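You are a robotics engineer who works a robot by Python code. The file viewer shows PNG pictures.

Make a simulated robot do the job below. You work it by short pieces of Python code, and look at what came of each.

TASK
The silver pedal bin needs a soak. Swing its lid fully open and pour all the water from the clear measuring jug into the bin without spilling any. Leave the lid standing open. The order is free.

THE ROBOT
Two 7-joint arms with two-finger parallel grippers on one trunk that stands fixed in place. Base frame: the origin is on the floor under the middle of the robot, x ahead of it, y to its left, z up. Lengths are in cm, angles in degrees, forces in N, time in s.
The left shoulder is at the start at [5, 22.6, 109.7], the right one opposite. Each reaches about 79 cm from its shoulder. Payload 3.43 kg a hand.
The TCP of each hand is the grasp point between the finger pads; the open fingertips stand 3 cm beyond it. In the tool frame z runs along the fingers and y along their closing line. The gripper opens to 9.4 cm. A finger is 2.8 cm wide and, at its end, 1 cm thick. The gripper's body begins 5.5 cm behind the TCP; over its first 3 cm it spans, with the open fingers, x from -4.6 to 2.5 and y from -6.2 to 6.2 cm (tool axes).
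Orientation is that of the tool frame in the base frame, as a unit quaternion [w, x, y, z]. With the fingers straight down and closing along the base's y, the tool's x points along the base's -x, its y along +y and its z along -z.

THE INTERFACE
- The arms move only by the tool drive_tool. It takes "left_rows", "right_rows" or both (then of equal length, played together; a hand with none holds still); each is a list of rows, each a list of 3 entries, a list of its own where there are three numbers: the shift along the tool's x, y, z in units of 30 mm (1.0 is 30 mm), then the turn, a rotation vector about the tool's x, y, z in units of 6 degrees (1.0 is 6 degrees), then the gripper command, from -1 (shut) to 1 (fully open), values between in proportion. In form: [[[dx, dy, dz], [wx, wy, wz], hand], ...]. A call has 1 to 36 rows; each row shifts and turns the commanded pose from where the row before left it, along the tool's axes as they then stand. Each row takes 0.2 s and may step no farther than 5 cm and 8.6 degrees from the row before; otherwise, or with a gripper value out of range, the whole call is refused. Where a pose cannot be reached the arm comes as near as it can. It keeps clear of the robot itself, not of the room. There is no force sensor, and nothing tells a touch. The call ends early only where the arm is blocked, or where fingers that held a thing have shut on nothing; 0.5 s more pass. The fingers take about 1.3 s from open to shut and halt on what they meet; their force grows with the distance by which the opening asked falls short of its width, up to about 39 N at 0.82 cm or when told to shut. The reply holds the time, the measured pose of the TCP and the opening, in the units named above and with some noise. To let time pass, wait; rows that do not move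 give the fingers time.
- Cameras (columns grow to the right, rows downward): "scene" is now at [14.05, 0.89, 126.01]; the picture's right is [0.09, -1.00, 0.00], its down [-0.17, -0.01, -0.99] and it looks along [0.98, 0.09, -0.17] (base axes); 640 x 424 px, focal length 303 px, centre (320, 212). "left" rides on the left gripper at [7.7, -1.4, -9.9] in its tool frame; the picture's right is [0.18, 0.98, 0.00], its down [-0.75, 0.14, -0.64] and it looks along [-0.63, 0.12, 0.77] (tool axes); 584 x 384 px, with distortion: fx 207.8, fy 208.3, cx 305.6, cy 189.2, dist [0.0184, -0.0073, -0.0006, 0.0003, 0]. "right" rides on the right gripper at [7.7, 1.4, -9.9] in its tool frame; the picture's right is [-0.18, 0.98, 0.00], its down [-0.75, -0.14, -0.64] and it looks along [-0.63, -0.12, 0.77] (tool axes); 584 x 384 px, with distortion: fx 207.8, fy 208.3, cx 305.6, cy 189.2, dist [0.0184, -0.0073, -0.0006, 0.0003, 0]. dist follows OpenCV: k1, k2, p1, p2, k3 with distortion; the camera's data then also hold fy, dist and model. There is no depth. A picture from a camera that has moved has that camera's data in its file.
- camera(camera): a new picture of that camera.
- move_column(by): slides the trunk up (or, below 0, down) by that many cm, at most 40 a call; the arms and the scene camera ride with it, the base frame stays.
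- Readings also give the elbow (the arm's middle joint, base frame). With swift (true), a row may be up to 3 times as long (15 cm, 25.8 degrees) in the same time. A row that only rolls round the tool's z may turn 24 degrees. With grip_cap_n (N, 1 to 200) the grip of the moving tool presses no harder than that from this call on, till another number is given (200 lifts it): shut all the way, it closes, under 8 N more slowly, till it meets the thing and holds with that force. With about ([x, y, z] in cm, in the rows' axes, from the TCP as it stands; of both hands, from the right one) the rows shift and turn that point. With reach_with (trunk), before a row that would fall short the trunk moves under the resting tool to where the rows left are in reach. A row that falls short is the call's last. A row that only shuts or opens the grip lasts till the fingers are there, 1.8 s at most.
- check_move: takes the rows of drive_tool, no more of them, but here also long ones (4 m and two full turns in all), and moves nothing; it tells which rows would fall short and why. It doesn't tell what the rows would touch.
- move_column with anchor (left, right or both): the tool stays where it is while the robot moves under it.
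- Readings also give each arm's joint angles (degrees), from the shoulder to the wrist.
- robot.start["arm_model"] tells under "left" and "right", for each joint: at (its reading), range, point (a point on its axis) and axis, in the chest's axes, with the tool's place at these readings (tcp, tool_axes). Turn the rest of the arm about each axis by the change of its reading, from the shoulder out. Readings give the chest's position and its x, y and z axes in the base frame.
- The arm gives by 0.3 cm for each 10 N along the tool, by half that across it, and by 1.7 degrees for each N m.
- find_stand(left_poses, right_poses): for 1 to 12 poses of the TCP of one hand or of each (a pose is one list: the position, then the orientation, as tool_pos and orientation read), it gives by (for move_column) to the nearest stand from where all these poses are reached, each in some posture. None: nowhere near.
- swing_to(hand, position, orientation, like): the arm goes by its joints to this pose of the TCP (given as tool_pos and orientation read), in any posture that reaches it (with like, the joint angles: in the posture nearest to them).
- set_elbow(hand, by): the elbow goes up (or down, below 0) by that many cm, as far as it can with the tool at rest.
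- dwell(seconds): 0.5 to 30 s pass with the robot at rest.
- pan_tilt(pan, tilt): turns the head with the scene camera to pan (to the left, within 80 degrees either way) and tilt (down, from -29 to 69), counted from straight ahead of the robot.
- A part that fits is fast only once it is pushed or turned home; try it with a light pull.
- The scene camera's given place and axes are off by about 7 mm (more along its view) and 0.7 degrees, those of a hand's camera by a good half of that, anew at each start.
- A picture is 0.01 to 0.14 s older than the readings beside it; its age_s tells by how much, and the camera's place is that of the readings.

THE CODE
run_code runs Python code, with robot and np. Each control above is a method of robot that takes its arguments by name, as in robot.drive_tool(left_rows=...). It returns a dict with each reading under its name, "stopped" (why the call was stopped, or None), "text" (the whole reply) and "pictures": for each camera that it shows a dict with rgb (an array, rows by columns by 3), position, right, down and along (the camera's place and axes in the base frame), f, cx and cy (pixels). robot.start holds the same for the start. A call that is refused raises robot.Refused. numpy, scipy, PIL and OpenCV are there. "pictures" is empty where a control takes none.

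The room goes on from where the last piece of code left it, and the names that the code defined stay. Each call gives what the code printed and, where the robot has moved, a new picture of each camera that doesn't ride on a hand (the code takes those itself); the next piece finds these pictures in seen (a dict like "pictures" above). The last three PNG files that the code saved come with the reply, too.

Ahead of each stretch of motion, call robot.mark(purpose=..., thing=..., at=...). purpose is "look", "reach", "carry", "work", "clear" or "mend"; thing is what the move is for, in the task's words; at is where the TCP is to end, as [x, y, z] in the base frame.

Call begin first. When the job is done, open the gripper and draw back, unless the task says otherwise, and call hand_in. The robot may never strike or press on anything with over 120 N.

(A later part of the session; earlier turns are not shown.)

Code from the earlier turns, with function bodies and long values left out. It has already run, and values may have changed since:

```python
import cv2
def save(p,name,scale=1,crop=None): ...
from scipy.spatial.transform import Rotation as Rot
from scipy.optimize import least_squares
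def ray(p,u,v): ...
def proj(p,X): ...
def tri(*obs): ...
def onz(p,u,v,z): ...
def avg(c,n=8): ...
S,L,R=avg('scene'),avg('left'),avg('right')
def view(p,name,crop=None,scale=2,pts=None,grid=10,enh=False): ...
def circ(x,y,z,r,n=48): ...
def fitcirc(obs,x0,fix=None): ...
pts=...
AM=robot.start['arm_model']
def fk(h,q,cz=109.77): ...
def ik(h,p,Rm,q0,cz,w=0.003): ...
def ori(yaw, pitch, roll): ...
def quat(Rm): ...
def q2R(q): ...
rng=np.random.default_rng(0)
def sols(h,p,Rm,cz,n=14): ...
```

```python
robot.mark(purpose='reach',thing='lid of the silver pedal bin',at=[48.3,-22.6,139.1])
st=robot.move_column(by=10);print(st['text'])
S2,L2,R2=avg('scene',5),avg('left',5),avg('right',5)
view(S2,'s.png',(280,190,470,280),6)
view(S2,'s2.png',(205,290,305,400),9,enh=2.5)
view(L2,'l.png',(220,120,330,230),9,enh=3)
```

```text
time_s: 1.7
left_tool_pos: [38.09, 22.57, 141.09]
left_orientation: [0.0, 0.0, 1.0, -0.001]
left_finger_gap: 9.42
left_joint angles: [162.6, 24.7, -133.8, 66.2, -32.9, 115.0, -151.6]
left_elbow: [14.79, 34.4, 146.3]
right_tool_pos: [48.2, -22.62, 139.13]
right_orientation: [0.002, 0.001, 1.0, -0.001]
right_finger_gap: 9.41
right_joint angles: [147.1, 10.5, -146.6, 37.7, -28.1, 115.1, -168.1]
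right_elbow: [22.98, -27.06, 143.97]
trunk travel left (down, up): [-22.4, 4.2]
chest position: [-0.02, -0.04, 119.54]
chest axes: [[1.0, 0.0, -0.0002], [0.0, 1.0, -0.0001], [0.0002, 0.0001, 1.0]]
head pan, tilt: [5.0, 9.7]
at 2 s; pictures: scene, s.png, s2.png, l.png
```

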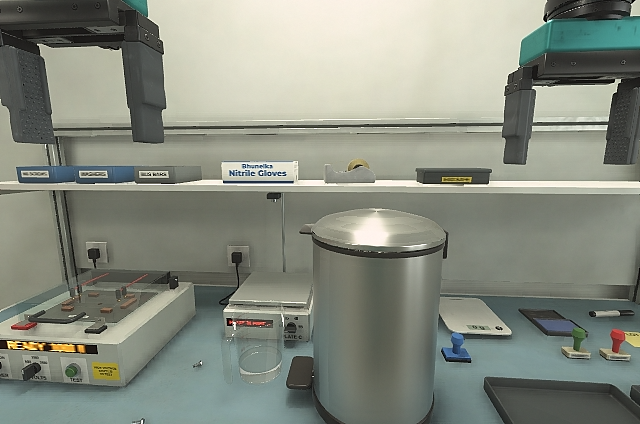

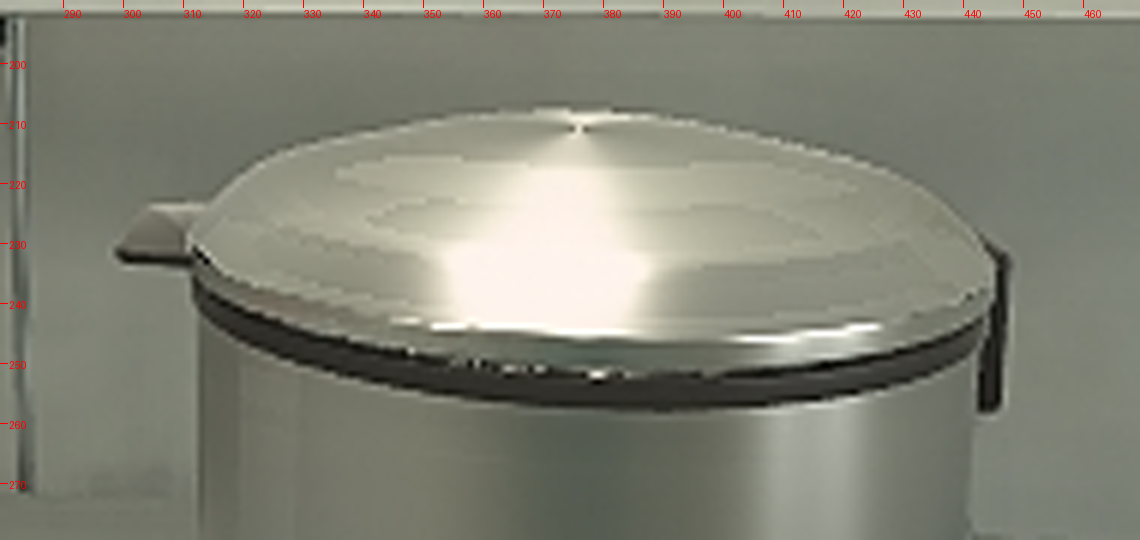

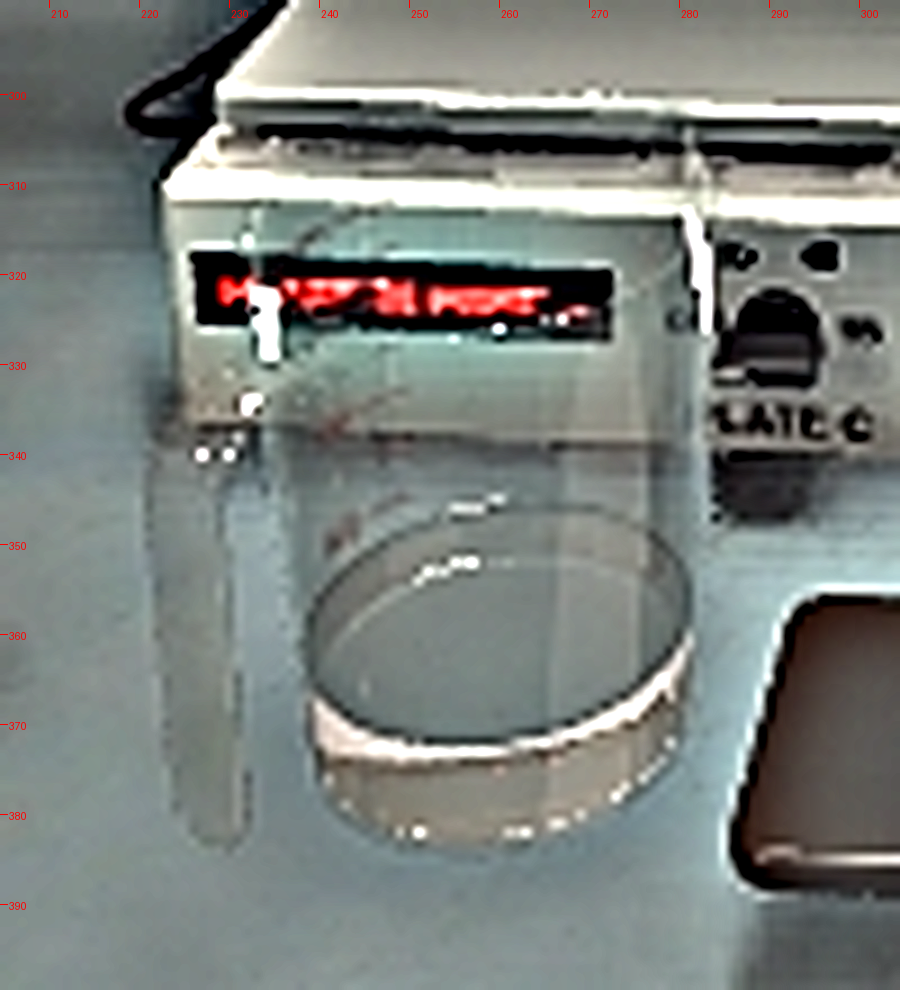

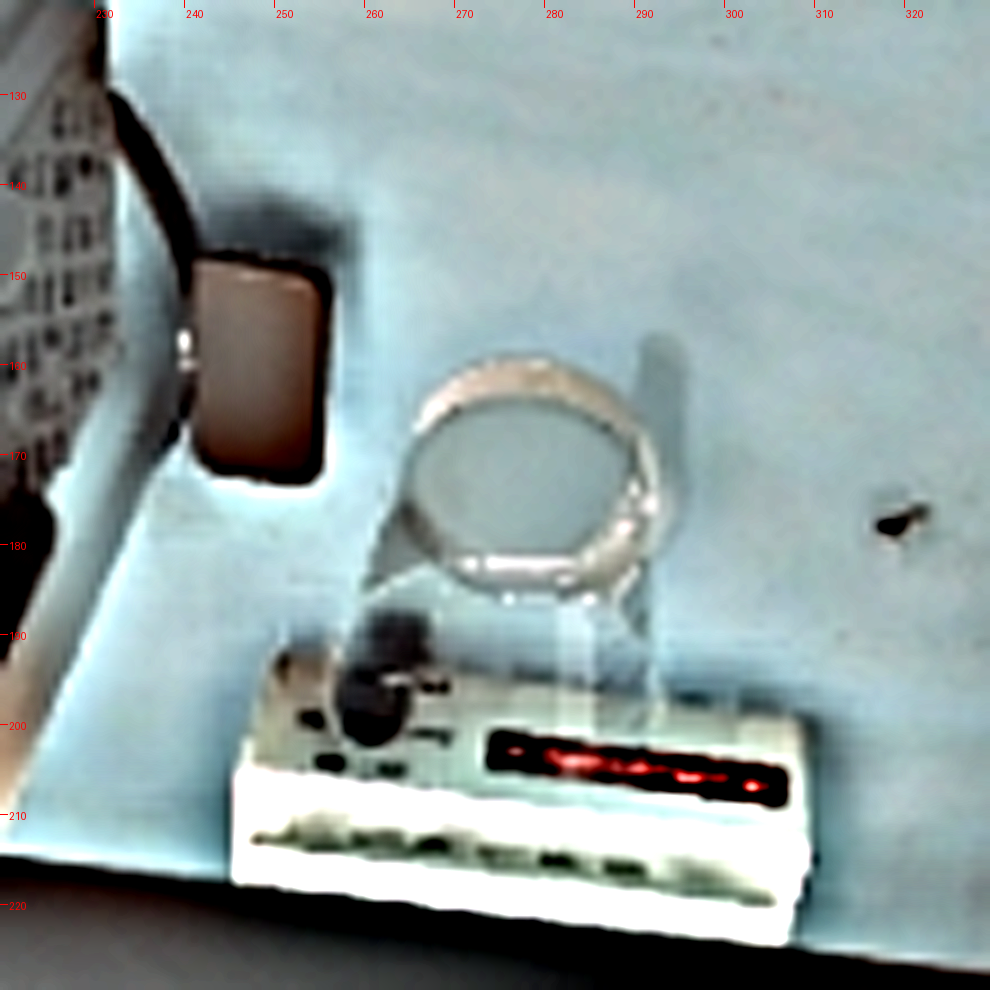

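```python
print(S2['position'],S['position'])
print('tab near',tri((S,298,178.2),(S2,298.8,232)),'far',tri((S,303,175.3),(S2,304,223.5)))
print('lid top',tri((S,376.5,157.7),(S2,376,210.7)))
print('hinge plate',tri((S,449,203.3),(S2,444.5,258)),tri((S,450.5,175.5),(S2,447,232.5)))
print('shelf',tri((S,220,147.5),(S2,221,183)),tri((S,273,161),(S2,274,195.5)))
print('ring',fitcirc([(S,[(311,186.5),(330,190.5),(350,192),(385,193.3),(420,192.2),(440,190),(447,187.5)]),(S2,[(312,239),(320,246),(340,253),(360,256),(390,257.7),(420,254.5),(440,248)]),(R,[(460,192),(480,188.3),(505,186.7),(525,189)])],[71,-5,121.3,12.4]))
print('water',fitcirc([(S,[(236,322),(254,330),(280,317),(260,308),(270,327),(243,312.5)]),(S2,[(238.3,362),(255,372),(281.3,357),(264,345.5),(275,367),(245,351)]),(L,[(260,191),(275,181.7),(290,194),(276,205)]),(R,[(490,130),(510,140),(479,136)])],[74.6,19.8,91.5,4.8]))
print('handle low end',tri((S,225.5,338),(L,292,175.5),(R,521,113),(S2,228.5,382.7),(L2,293,157.8)))
view(R2,'r.png',(400,70,584,280),5,enh=2)
```

```text
[ 14.07   0.9  136.  ] [ 14.05   0.89 126.01]
tab near (array([ 68.52,   9.68, 122.83]), [0.01, 0.01]) far (array([ 75.31,   9.71, 123.03]), [0.05, 0.05])
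lid top (array([ 71.92,  -4.64, 126.5 ]), [0.1, 0.1])
hinge plate (array([ 68.37, -16.93, 118.61]), [0.05, 0.05]) (array([ 67.84, -16.77, 123.46]), [0.04, 0.04])
shelf (array([ 98.27,  36.7 , 129.59]), [0.13, 0.13]) (array([100.86,  22.11, 125.83]), [0.01, 0.01])
ring (array([ 70.86,  -4.61, 121.37,  12.01]), array([0.8, 0.5, 0.5, 0.7, 0.2, 0.3, 0.4, 0. , 0.7, 0.3, 0.6, 0.5, 1.4,
       1. , 0.7, 0.4, 0.2, 0.5]))
water (array([74.83, 19.85, 91.58,  4.77]), array([0.7, 0.1, 0.6, 0.2, 0. , 0.1, 0.4, 1.3, 0.3, 0.5, 0.4, 0.8, 0.5,
       0.5, 0.6, 0.1, 0.9, 1.3, 0.9]))
handle low end (array([66.73, 23.92, 91.62]), [0.25, 0.06, 0.24, 0.21, 0.26])
at 2 s; pictures: r.png
```

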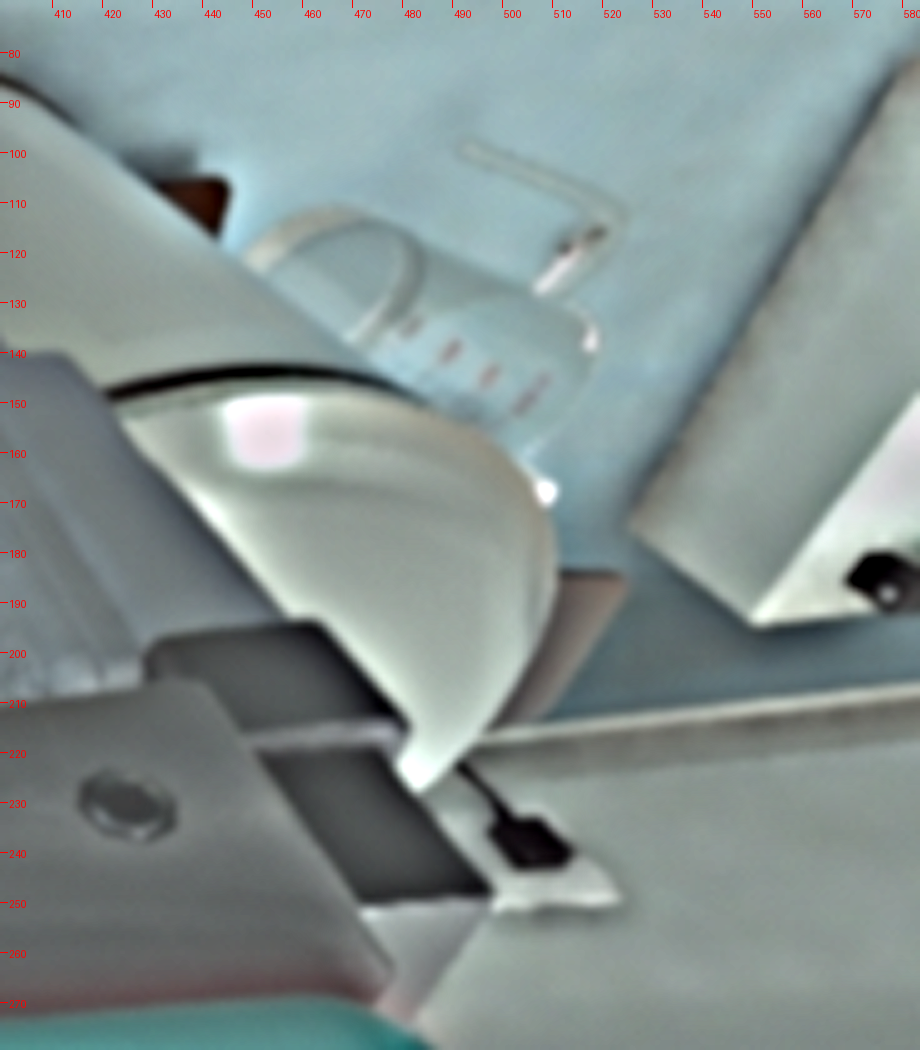

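```python
print('tab near',tri((S,298,178.2),(S2,298.8,232),(R2,525,184.7)),'far',tri((S,303,175.3),(S2,304,223.5),(R2,507,213)))
def pose(h): return np.array(st[h+'_tool_pos'],float),q2R(st[h+'_orientation'])
def g_of(gap): return float(np.clip(gap/9.42*2-1,-1,1))
def torows(p0,R0,path):
    rows=[]
    for p,Rm,g in path:
        d=R0.T@(np.array(p)-p0)/3;w=np.degrees(Rot.from_matrix(R0.T@Rm).as_rotvec())/6
        rows.append([[float(x) for x in d],[float(x) for x in w],float(g)]);p0,R0=np.array(p),Rm
    return rows
from scipy.interpolate import CubicSpline,PchipInterpolator
from scipy.spatial.transform import RotationSpline,Slerp
def smooth(wps,step=3.0,ang=6.5,n=None,ease=True):
    # wps: (pos,R,grip), first is the present pose
    ps=np.array([w[0] for w in wps],float);Rs=Rot.from_matrix([w[1] for w in wps]);gs=[w[2] for w in wps]
    c=[max(np.linalg.norm(ps[i+1]-ps[i])/step,np.degrees((Rs[i].inv()*Rs[i+1]).magnitude())/ang,.3) for i in range(len(wps)-1)]
    t=np.r_[0,np.cumsum(c)];n=n or int(np.ceil(t[-1]))+1
    s=np.arange(1,n+1)/n
    if ease: s=s-0.2*np.sin(2*np.pi*s)/(2*np.pi)
    s=np.clip(s*t[-1],0,t[-1])
    pp=PchipInterpolator(t,ps)(s);rr=Slerp(t,Rs)(s).as_matrix();gg=np.interp(s,t,gs)
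    return list(zip(pp,rr,gg))
def sim(h,path,every=3,q=None):
    q=np.array(st[h+'_joint angles'] if q is None else q,float);cz=st['chest position'][2]
    for i,(p,Rm,g) in enumerate(path):
        q,e=ik(h,p,Rm,q,cz)
        if i%every==0 or i==len(path)-1 or e>.3:
            f=fk(h,q,cz);print(i,p,q.round(0),'e%.2f'%e,'elb',f[2][3].round(0),'wr',f[2][5].round(0))
    return q
def chk(h,path):
    r=robot.check_move(**{h+'_rows':torows(*pose(h),path)});print(r['text']);return r
def go(h,path,**kw):
    global st
    rows=torows(*pose(h),path)
    for i in range(0,len(rows),36):
        st=robot.drive_tool(**{h+'_rows':rows[i:i+36]},**kw)
        if st['stopped']: break
    p,Rm=pose(h)
    print('stopped',st['stopped'],'pos',p,'err',p-path[-1][0],'ang %.1f'%np.degrees(Rot.from_matrix(Rm.T@path[-1][1]).magnitude()),'gap',st[h+'_finger_gap'],'q',st[h+'_joint angles'],'elbow',st[h+'_elbow'],'chest',st['chest position'],'t',st['time_s'])
p0,R0=pose('right')
Rt=ori(-5,0,-90)
pre=np.array([61.5,9.8,122.7])
pathA=smooth([(p0,R0,1),([53,-4,134],ori(20,42,-35),.2),([57,9,125],ori(0,8,-80),g_of(3.2)),(pre,Rt,g_of(3.0))])
print(len(pathA));sim('right',pathA,2);chk('right',pathA)
```

```text
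tab near (array([ 67.92,   9.62, 122.95]), [0.09, 0.05, 0.1]) far (array([ 74.5 ,   9.58, 123.11]), [0.08, 0.1, 0.04])
32
0 [ 48.25 -22.27 139.12] [ 147.   11. -147.   38.  -26.  114. -163.] e0.00 elb [ 23. -27. 144.] wr [ 48. -23. 158.]
2 [ 48.39 -21.44 139.05] [ 148.   12. -147.   40.  -22.  111. -152.] e0.00 elb [ 22. -28. 144.] wr [ 48. -24. 158.]
4 [ 48.61 -20.41 138.9 ] [ 150.   14. -147.   44.  -19.  107. -141.] e0.00 elb [ 21. -29. 144.] wr [ 47. -24. 158.]
6 [ 48.9  -19.14 138.66] [ 152.   15. -147.   49.  -16.  100. -129.] e0.00 elb [ 20. -30. 145.] wr [ 47. -24. 157.]
8 [ 49.29 -17.58 138.31] [ 154.   17. -147.   56.  -14.   92. -117.] e0.00 elb [ 19. -30. 145.] wr [ 46. -24. 156.]
10 [ 49.77 -15.72 137.83] [ 157.   18. -147.   63.  -13.   82. -103.] e0.00 elb [ 18. -31. 146.] wr [ 45. -23. 155.]
12 [ 50.35 -13.57 137.22] [ 160.   18. -147.   70.  -13.   71.  -88.] e0.00 elb [ 17. -31. 146.] wr [ 44. -21. 153.]
14 [ 51.01 -11.17 136.48] [ 162.   17. -147.   77.  -14.   60.  -72.] e0.00 elb [ 16. -31. 147.] wr [ 42. -19. 152.]
16 [ 51.72  -8.6  135.64] [ 163.   15. -147.   82.  -18.   49.  -53.] e0.00 elb [ 15. -29. 147.] wr [ 41. -15. 150.]
18 [ 52.46  -5.95 134.71] [ 164.   10. -147.   86.  -23.   41.  -31.] e0.00 elb [ 15. -27. 148.] wr [ 40. -12. 148.]
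20 [ 53.18  -3.26 133.7 ] [ 165.    3. -147.   88.  -33.   35.  -11.] e0.00 elb [ 15. -23. 148.] wr [ 39.  -8. 146.]
22 [ 53.86   0.3  131.9 ] [ 165.   -6. -147.   91.  -52.   28.    6.] e0.00 elb [ 14. -18. 148.] wr [ 38.  -2. 142.]
24 [ 54.61   4.04 129.58] [ 164.  -16. -147.   91.  -75.   27.   28.] e0.00 elb [ 14. -13. 147.] wr [ 37.   3. 138.]
26 [ 55.57   7.07 127.26] [ 160.  -23. -146.   89.  -95.   34.   44.] e0.00 elb [ 16. -10. 145.] wr [ 37.   7. 133.]
28 [ 56.8    8.87 125.24] [ 150.  -23. -141.   86. -112.   48.   48.] e0.00 elb [ 20. -10. 143.] wr [ 38.   9. 128.]
30 [ 59.54   9.62 123.53] [ 138.  -23. -139.   78. -122.   60.   40.] e0.00 elb [ 25.  -9. 139.] wr [ 41.  11. 125.]
31 [ 61.5   9.8 122.7] [ 130.  -23. -139.   72. -128.   64.   35.] e0.00 elb [ 27.  -9. 136.] wr [ 43.  11. 123.]
every row is in reach
at 2 s; pictures: scene
```

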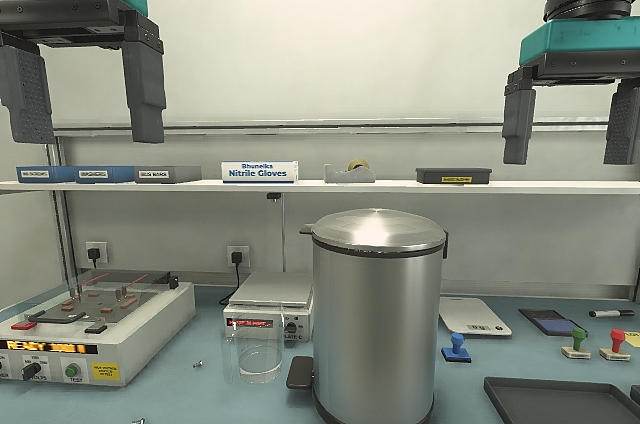

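```python
sl=Slerp([0,1],Rot.from_matrix([R0,Rt]))
pre=np.array([62.5,10.1,122.7])
pathA=smooth([(p0,R0,1),([57.5,-5,135],sl(.5).as_matrix(),.2),([60.5,9.5,126],sl(.92).as_matrix(),g_of(3.2)),(pre,Rt,g_of(3.0))])
print(len(pathA));qA=sim('right',pathA,2);chk('right',pathA)
H=np.array([71,-16.8,122.6])
tabp=np.array([68.3,9.6,122.7])
def lidpose(a,base=None,Rb=None):
    base=tabp if base is None else base;Rb=Rt if Rb is None else Rb
    Rx=Rot.from_euler('x',a,degrees=True).as_matrix()
    return H+Rx@(base-H),Rx@Rb
sim('right',[(*lidpose(a),0) for a in range(0,121,5)],3,qA)
```

```text
20
0 [ 49.18 -21.19 139.05] [ 147.   10. -146.   38.  -26.  111. -163.] e0.00 elb [ 23. -27. 144.] wr [ 48. -22. 158.]
2 [ 51.14 -18.21 138.69] [ 148.   10. -145.   43.  -23.  101. -154.] e0.00 elb [ 22. -27. 144.] wr [ 48. -21. 157.]
4 [ 53.14 -14.88 138.03] [ 150.   11. -144.   50.  -21.   87. -143.] e0.00 elb [ 21. -27. 145.] wr [ 47. -19. 156.]
6 [ 55.1  -11.15 137.02] [ 153.   11. -145.   60.  -20.   69. -132.] e0.00 elb [ 20. -27. 146.] wr [ 46. -16. 153.]
8 [ 56.82  -7.09 135.72] [ 156.    8. -147.   71.  -21.   49. -118.] e0.00 elb [ 19. -26. 146.] wr [ 45. -13. 150.]
10 [ 58.02  -2.75 134.19] [ 157.    3. -147.   79.  -33.   31.  -93.] e0.00 elb [ 18. -23. 147.] wr [ 44.  -8. 145.]
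12 [ 58.7    2.1  132.17] [ 157.   -6. -147.   84.  -68.   21.  -42.] e0.00 elb [ 18. -18. 147.] wr [ 42.  -2. 140.]
14 [ 59.26   6.22 129.8 ] [ 154.  -16. -147.   84. -101.   27.    5.] e0.00 elb [ 19. -13. 145.] wr [ 41.   3. 135.]
16 [ 60.     8.82 127.3 ] [ 149.  -23. -146.   80. -112.   39.   25.] e0.00 elb [ 21. -10. 142.] wr [ 41.   8. 130.]
18 [ 61.34   9.87 124.5 ] [ 136.  -23. -141.   73. -123.   57.   31.] e0.00 elb [ 25. -10. 138.] wr [ 42.  11. 125.]
19 [ 62.5  10.1 122.7] [ 128.  -23. -138.   68. -129.   64.   33.] e0.00 elb [ 28.  -9. 135.] wr [ 44.  12. 123.]
every row is in reach
0 [ 68.3   9.6 122.7] [ 117.  -23. -139.   50. -132.   56.   24.] e0.00 elb [ 30.  -9. 131.] wr [ 49.  11. 123.]
3 [ 68.3    8.67 129.53] [ 123.  -19. -132.   48. -127.   54.   27.] e0.00 elb [ 29. -11. 134.] wr [ 49.  10. 130.]
6 [ 68.3    6.01 135.89] [ 127.  -14. -126.   48. -123.   52.   31.] e0.00 elb [ 29. -14. 136.] wr [ 49.   7. 137.]
9 [ 68.3    1.8  141.34] [ 131.   -7. -121.   49. -119.   50.   35.] e0.00 elb [ 28. -17. 138.] wr [ 49.   3. 143.]
12 [ 68.3   -3.69 145.51] [ 133.    1. -117.   51. -116.   48.   41.] e0.00 elb [ 28. -22. 140.] wr [ 49.  -3. 147.]
15 [ 68.3  -10.06 148.13] [ 135.   11. -113.   53. -113.   46.   47.] e0.00 elb [ 27. -26. 140.] wr [ 49. -10. 150.]
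18 [ 68.3 -16.9 149. ] [ 135.   20. -111.   57. -111.   43.   53.] e0.00 elb [ 26. -31. 139.] wr [ 49. -17. 151.]
21 [ 68.3  -23.73 148.07] [ 133.   30. -108.   60. -110.   39.   60.] e0.00 elb [ 25. -36. 138.] wr [ 49. -24. 150.]
24 [ 68.3  -30.09 145.41] [ 130.   40. -106.   64. -108.   34.   68.] e0.00 elb [ 24. -40. 135.] wr [ 49. -31. 147.]
at 2 s; pictures: scene
```

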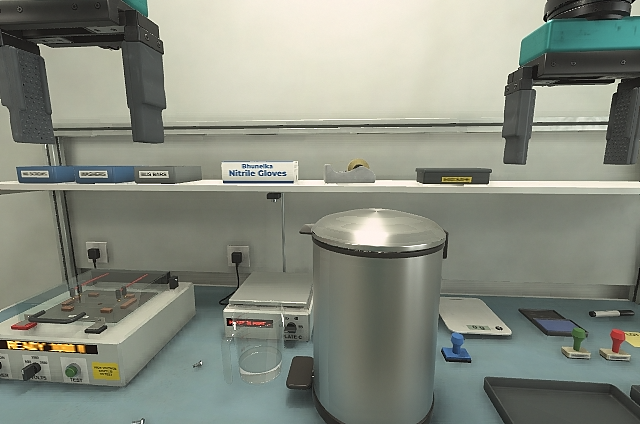

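```python
robot.mark(purpose='reach',thing='lid of the silver pedal bin',at=list(map(float,pre)))
go('right',pathA)
R3=avg('right',4)
tabpts=np.array([[68,9.6,122.9],[74.5,9.6,122.9],[68,7.2,122.9]])
view(R3,'r.png',None,2,pts=np.vstack([tabpts,circ(71,-4.6,121.37,12.05,90)]),grid=50)
```

```text
stopped None pos [ 62.51  10.24 122.92] err [0.01 0.14 0.22] ang 0.3 gap 2.93 q [119.0, -15.6, -123.9, 68.0, -142.3, 71.7, 23.2] elbow [30.7, -12.69, 133.01] chest [0.01, 0.08, 119.72] t 6.6
at 7 s; pictures: scene, r.png
```

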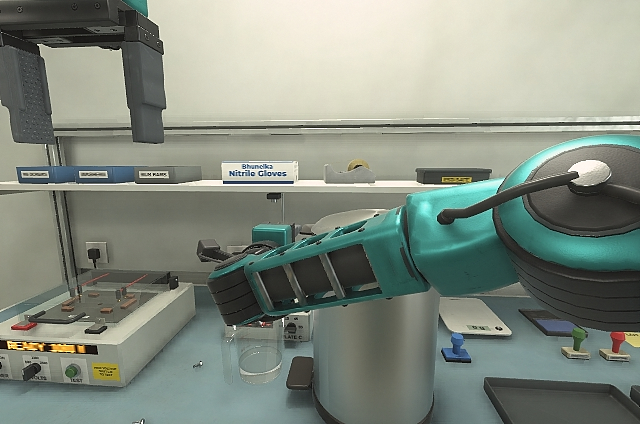

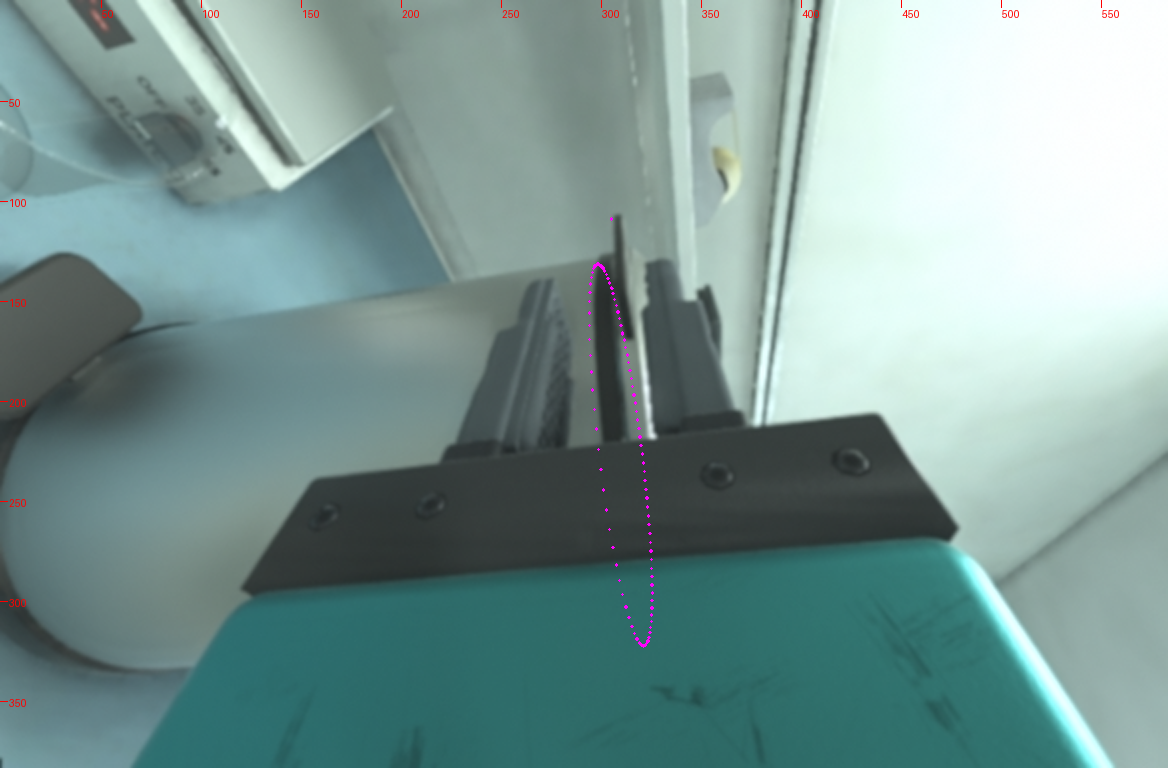

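```python
p,Rm=pose('right')
tips=np.array([p+Rm@np.array([x,y,3]) for x in(-1.4,1.4) for y in(-1.465,1.465)])
view(R3,'r.png',(240,90,380,230),7,pts=np.vstack([tabpts,tips]),enh=1.5)
print(tri((S,303,175.3),(S2,304,223.5),(R2,507,213),(R3,308.5,106.5)))
L3=avg('left',3);view(L3,'l.png',None,2,grid=50)
```

```text
(array([ 74.59,   9.64, 123.14]), [0.08, 0.09, 0.12, 0.17])
at 7 s; pictures: r.png, l.png
```

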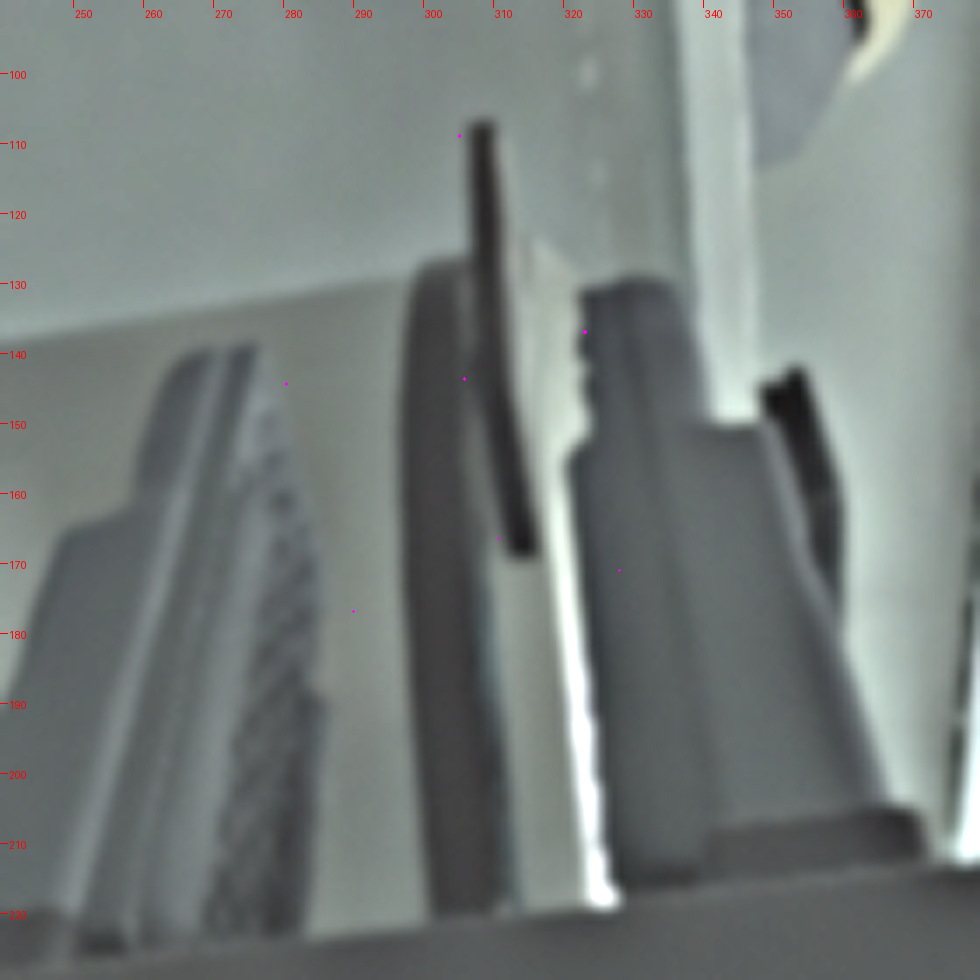

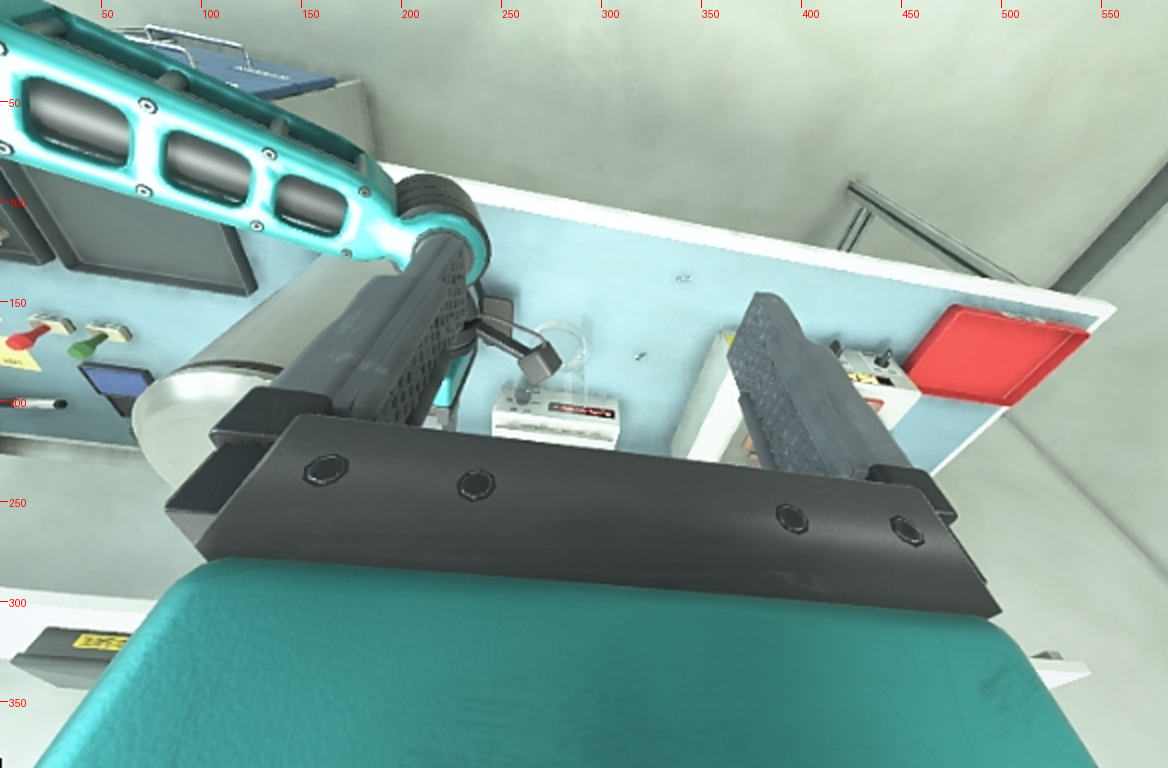

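```python
tabp=np.array([68.3,9.35,123.1])
robot.mark(purpose='reach',thing='lid of the silver pedal bin',at=list(map(float,tabp)))
p,Rm=pose('right')
path=smooth([(p,Rm,g_of(3.0)),(tabp,Rt,g_of(1.5))],step=1.5)
go('right',path)
R4=avg('right',3)
view(R4,'r.png',(220,90,390,240),6,pts=tabpts+[0,0,.2],enh=1.5)
```

```text
stopped None pos [ 68.34   9.22 123.09] err [ 0.04 -0.13 -0.01] ang 0.1 gap 1.53 q [112.3, -17.8, -126.1, 50.8, -143.6, 61.4, 17.7] elbow [31.69, -11.86, 129.53] chest [0.0, 0.09, 119.72] t 8.1
at 8 s; pictures: scene, r.png
```

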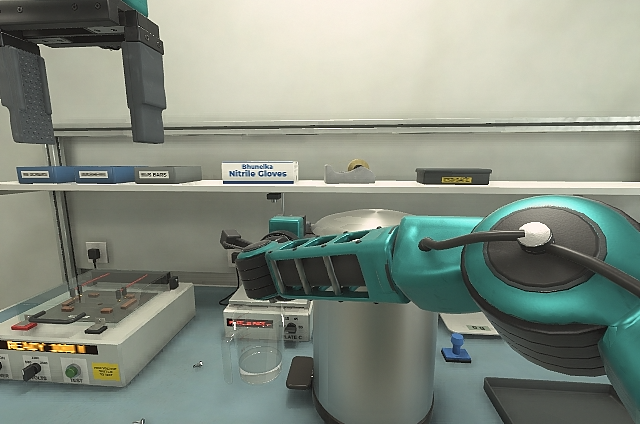

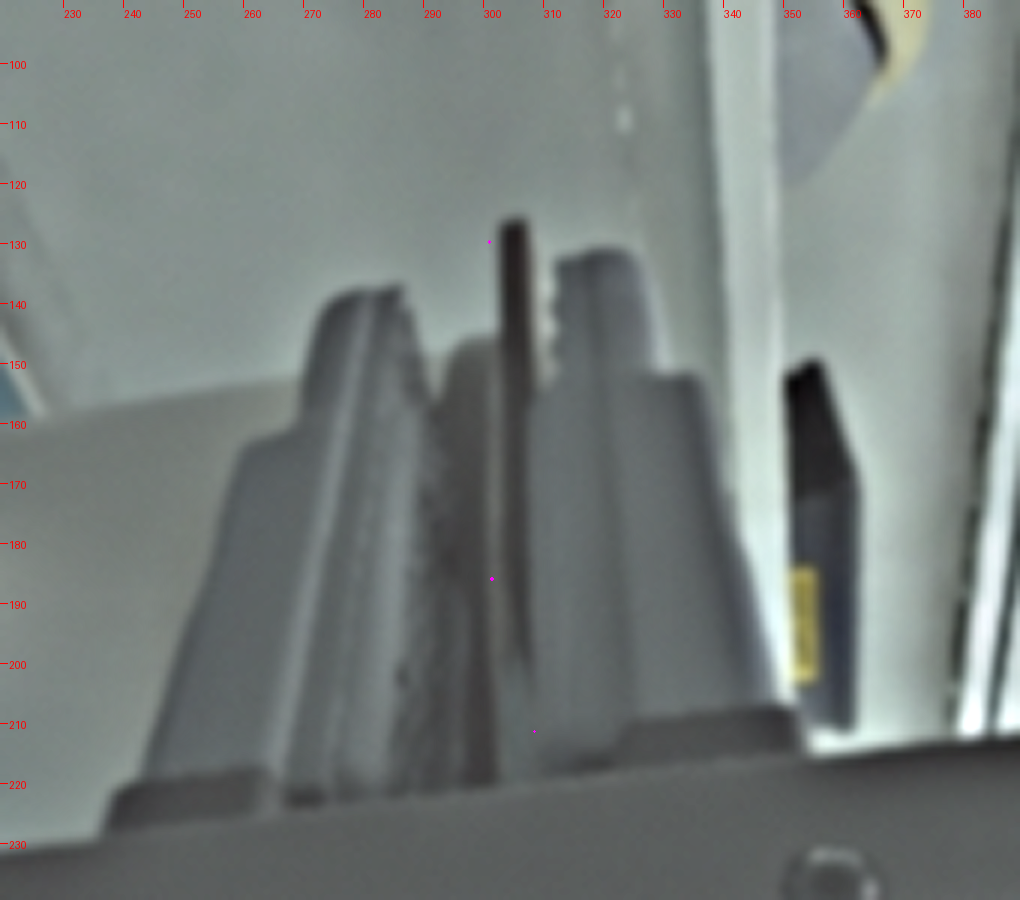

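```python
gl=g_of(1.5)
def arc(a0,a1,n):
    s=np.arange(1,n+1)/n;s=s-0.5*np.sin(2*np.pi*s)/(2*np.pi)
    return [(*lidpose(a0+(a1-a0)*x),gl) for x in s]
path=arc(0,50,12)
robot.mark(purpose='work',thing='lid of the silver pedal bin',at=list(map(float,path[-1][0])))
go('right',path)
R5=avg('right',3)
view(R5,'r.png',(220,90,390,240),6,enh=1.5);view(R5,'r2.png',None,2,grid=50)
```

```text
stopped None pos [ 68.24  -0.38 143.11] err [-0.06 -0.01  0.16] ang 0.7 gap 1.51 q [124.8, 0.0, -102.7, 51.3, -131.9, 56.0, 32.8] elbow [29.98, -20.73, 136.98] chest [-0.04, 0.09, 119.72] t 10.8
at 11 s; pictures: scene, r.png, r2.png
```

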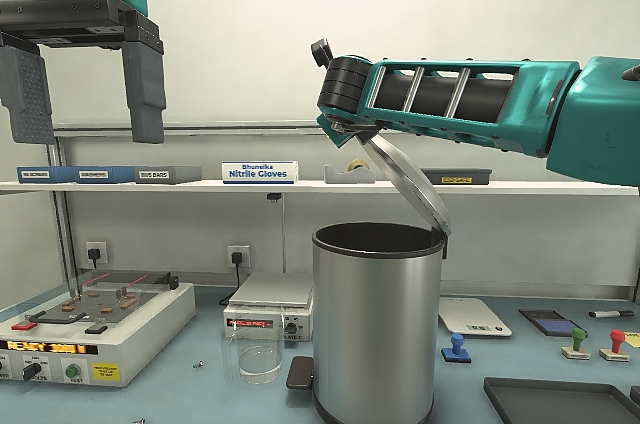

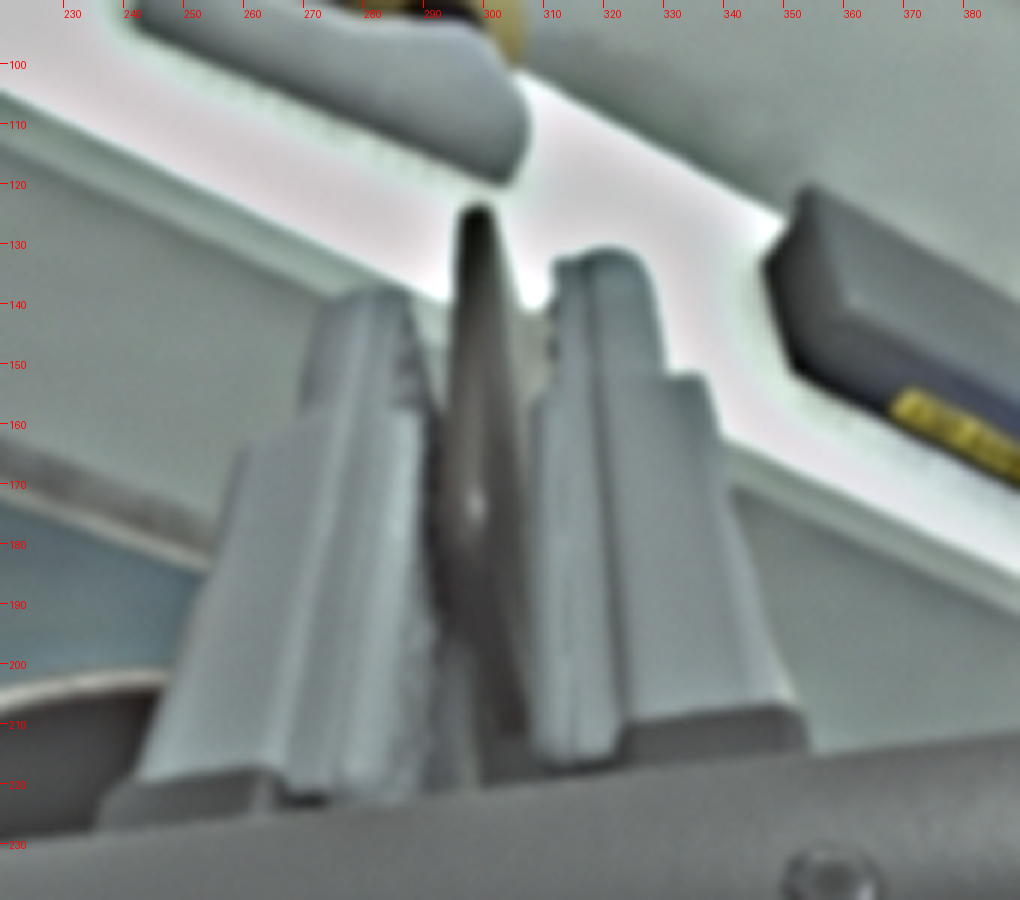

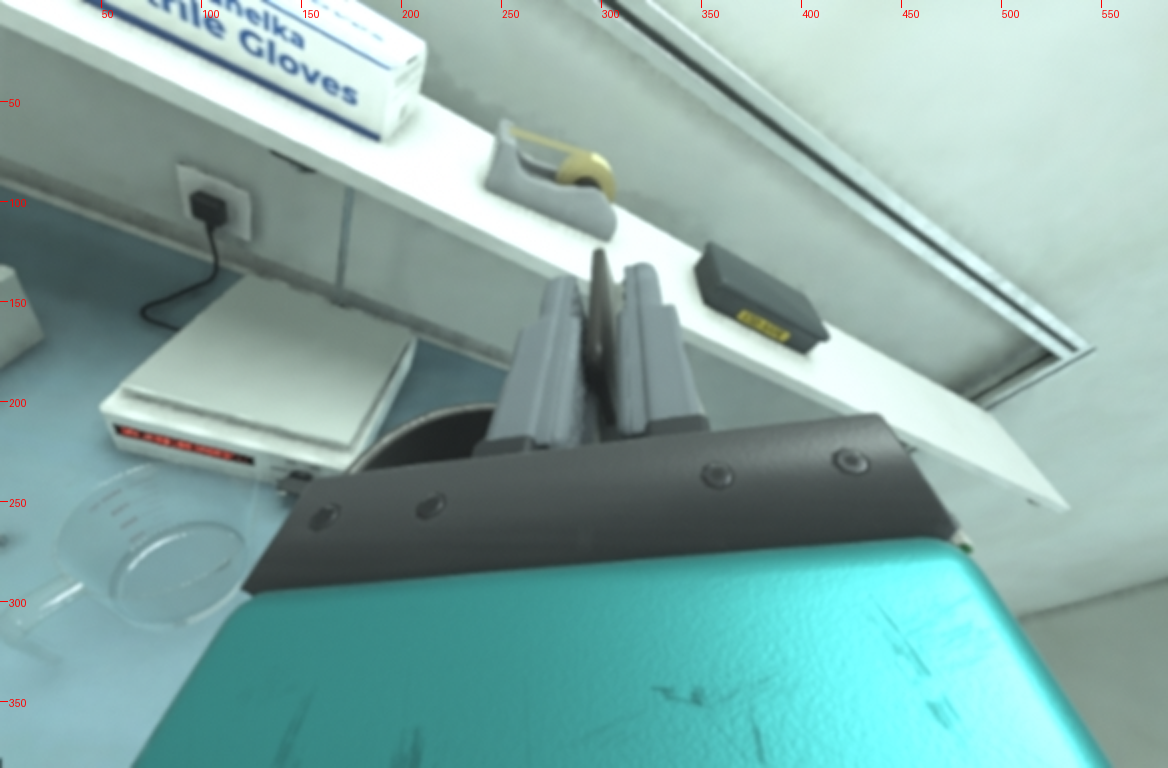

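```python
H=np.array([71,-16.85,122.75])
path=arc(50,90,10)
robot.mark(purpose='work',thing='lid of the silver pedal bin',at=list(map(float,path[-1][0])))
go('right',path)
R6=avg('right',3)
view(R6,'r.png',(220,90,390,240),6,enh=1.5);view(R5,'r2.png',(0,210,160,350),7,enh=3)
```

```text
stopped None pos [ 68.17 -17.15 148.88] err [-0.13  0.05 -0.07] ang 0.5 gap 1.54 q [125.8, 22.5, -91.9, 57.8, -123.8, 50.9, 48.3] elbow [28.17, -32.47, 136.37] chest [-0.04, -0.05, 119.81] t 13.2
at 13 s; pictures: scene, r.png, r2.png
```

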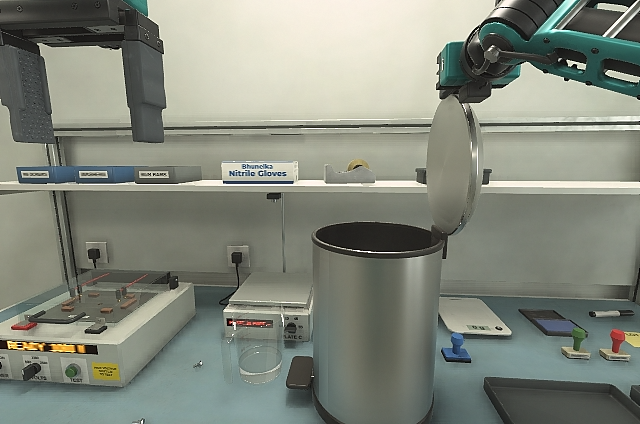

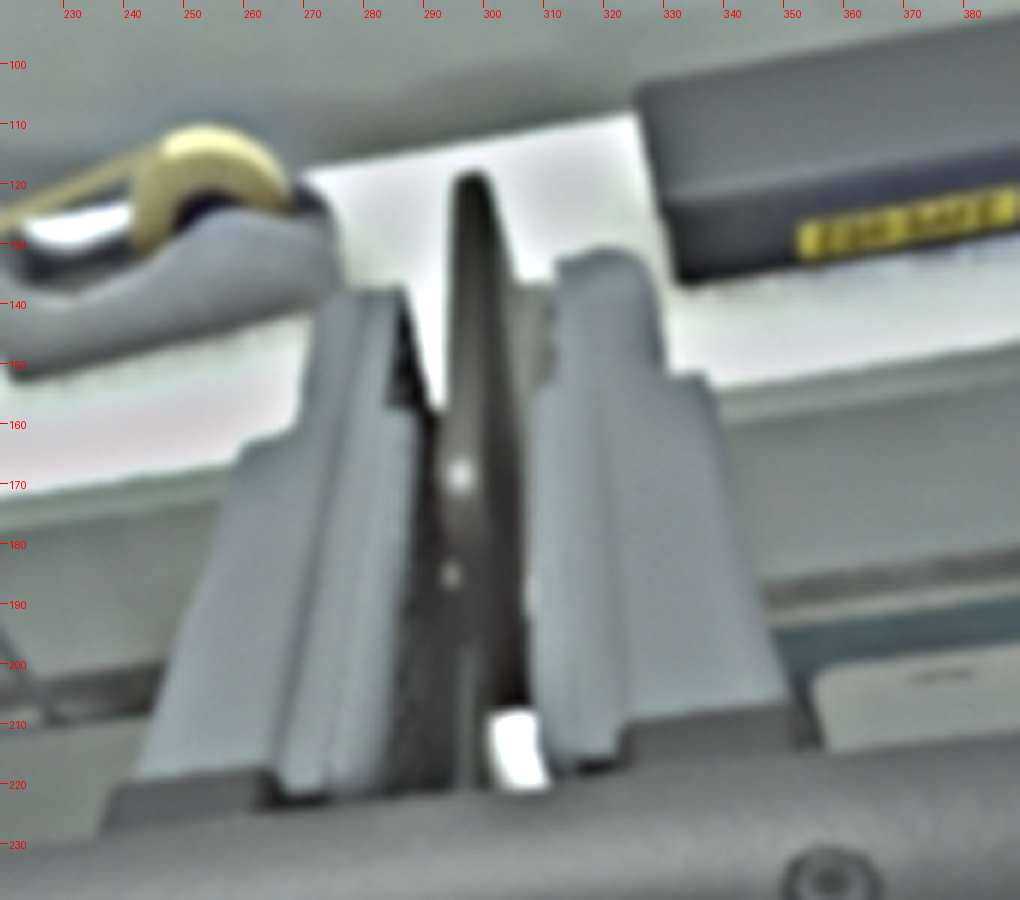

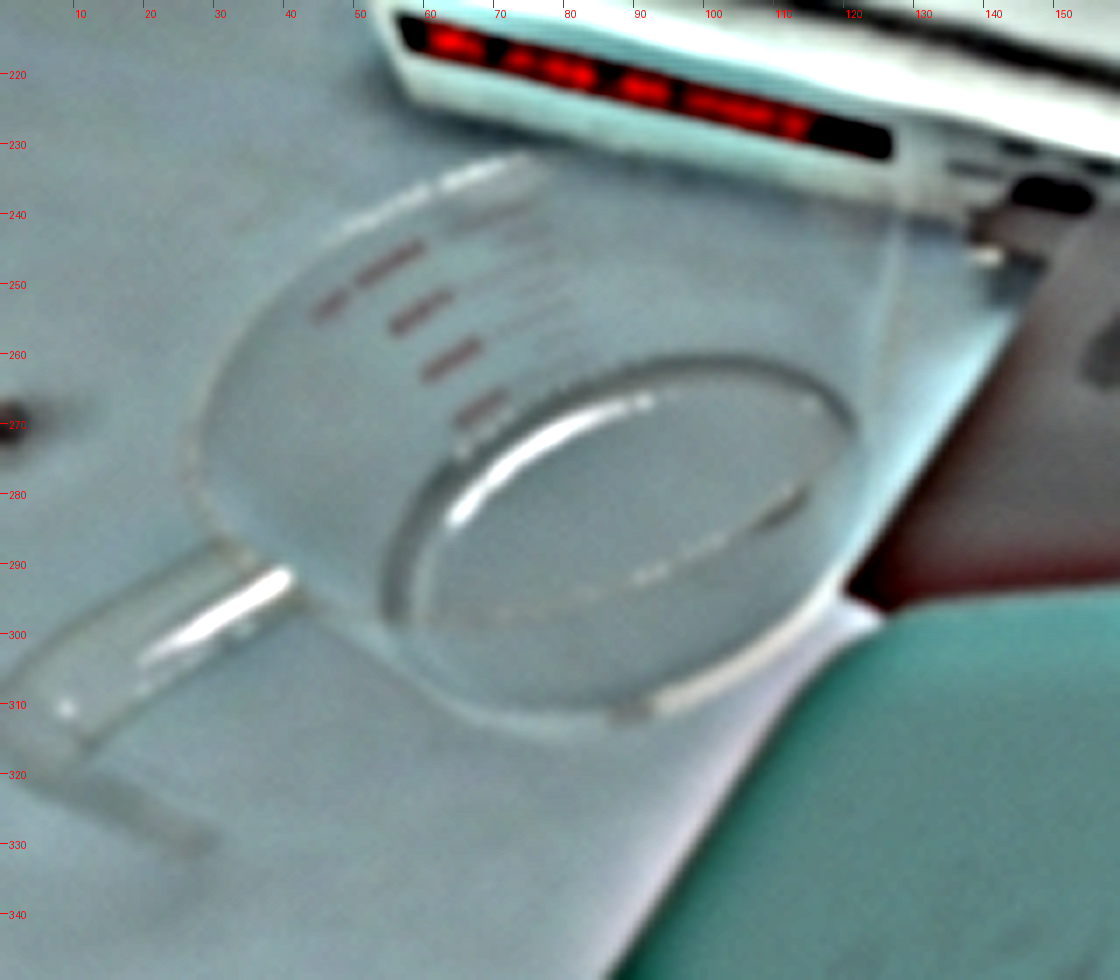

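```python
Sref=avg('scene',3)
def binshift():
    s=avg('scene',3)
    out=[]
    for (x0,y0,x1,y1) in [(306,218,370,275),(282,350,330,410),(215,155,300,190)]:
        a=cv2.cvtColor(Sref['rgb'][y0:y1,x0:x1],cv2.COLOR_RGB2GRAY).astype(np.float32);b=cv2.cvtColor(s['rgb'][y0:y1,x0:x1],cv2.COLOR_RGB2GRAY).astype(np.float32)
        W=np.eye(2,3,dtype=np.float32)
        try: out.append(cv2.findTransformECC(a,b,W,cv2.MOTION_TRANSLATION)[1][:,2])
        except Exception as e: out.append(None)
    print('rim, pedal, shelf px shift',out);return s
tabp=np.array([68.3,9.75,123.1])
path=arc(90,98,4)
robot.mark(purpose='work',thing='lid of the silver pedal bin',at=list(map(float,path[-1][0])))
go('right',path)
R7=avg('right',3);S7=binshift()
view(R7,'r.png',(220,90,390,240),6,enh=1.5)
```

```text
stopped None pos [ 68.26 -20.33 149.08] err [-0.04  0.57  0.04] ang 0.5 gap 1.56 q [124.4, 26.9, -89.0, 58.5, -121.5, 48.7, 50.7] elbow [28.22, -34.5, 135.68] chest [0.06, 0.14, 119.65] t 14.4
rim, pedal, shelf px shift [array([ 1.56, -0.52], dtype=float32), array([ 0.35, -0.59], dtype=float32), array([ 0.18, -0.25], dtype=float32)]
at 14 s; pictures: scene, r.png
```

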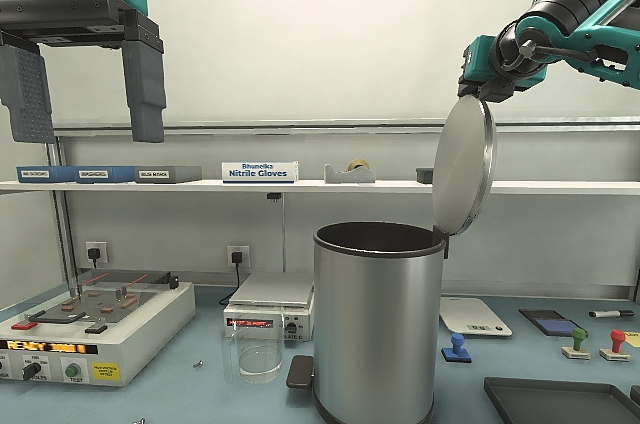

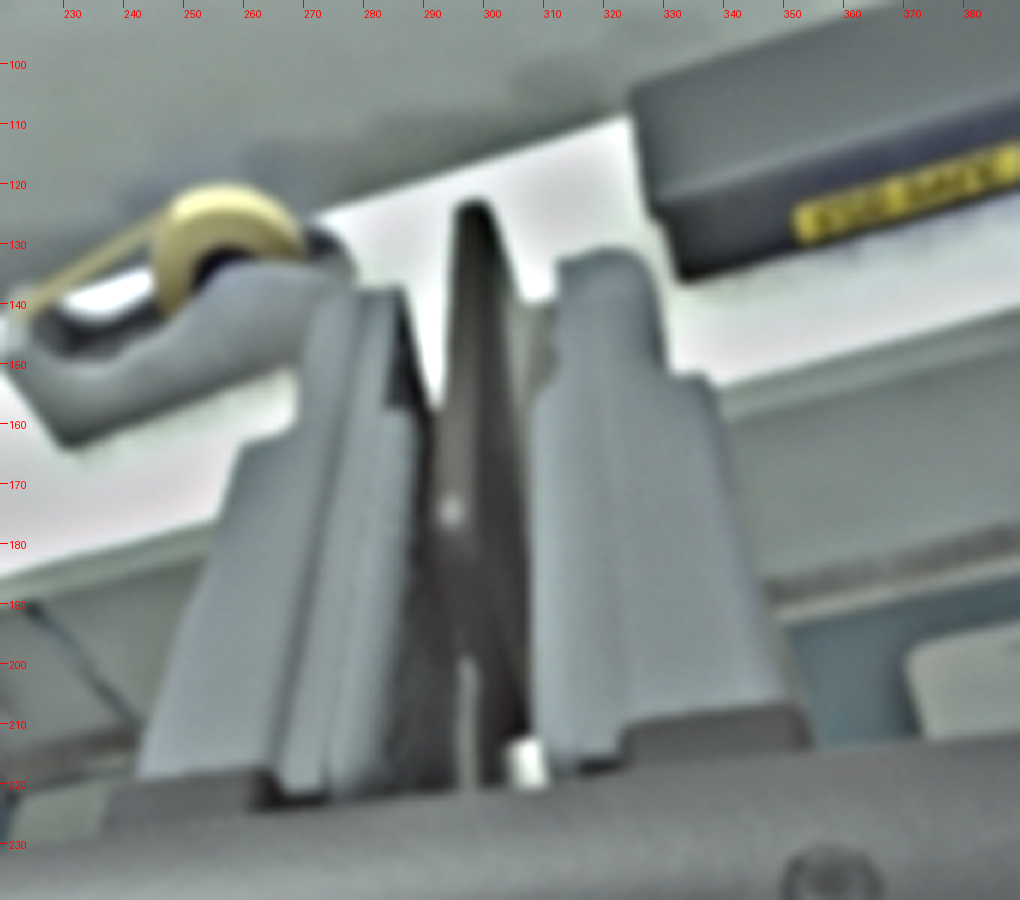

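```python
p,Rm=pose('right')
robot.mark(purpose='clear',thing='lid of the silver pedal bin',at=list(map(float,p)))
st=robot.drive_tool(right_rows=[[[0,0,0],[0,0,0],g_of(g)] for g in (2.3,3.2,4.5)])
print(st['text'])
R8=avg('right',3);S8=binshift()
view(R8,'r.png',(220,90,390,240),6,enh=1.5);view(S8,'s.png',(300,70,520,280),4,grid=20)
```

```text
time_s: 15.5
left_tool_pos: [38.04, 22.61, 141.25]
left_orientation: [0.0, 0.0, 1.0, -0.001]
left_finger_gap: 9.42
left_joint angles: [162.6, 24.7, -133.8, 66.2, -32.9, 115.1, -151.6]
left_elbow: [15.11, 33.95, 146.17]
right_tool_pos: [68.31, -20.9, 148.91]
right_orientation: [-0.052, 0.736, -0.047, 0.674]
right_finger_gap: 4.48
right_joint angles: [124.4, 27.1, -88.9, 58.3, -121.5, 48.7, 50.4]
right_elbow: [27.88, -34.61, 135.38]
right joints allow a turn about the tool's z of: [130.0, -230.0]
trunk travel left (down, up): [-22.4, 4.2]
chest position: [0.05, 0.02, 119.78]
chest axes: [[1.0, 0.0, 0.0], [0.0, 1.0, 0.0002], [0.0, -0.0002, 1.0]]
head pan, tilt: [5.0, 9.7]
rim, pedal, shelf px shift [array([ 0.02, -0.05], dtype=float32), array([ 0.02, -0.05], dtype=float32), array([-0.02, -0.04], dtype=float32)]
at 16 s; pictures: scene, r.png, s.png
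```

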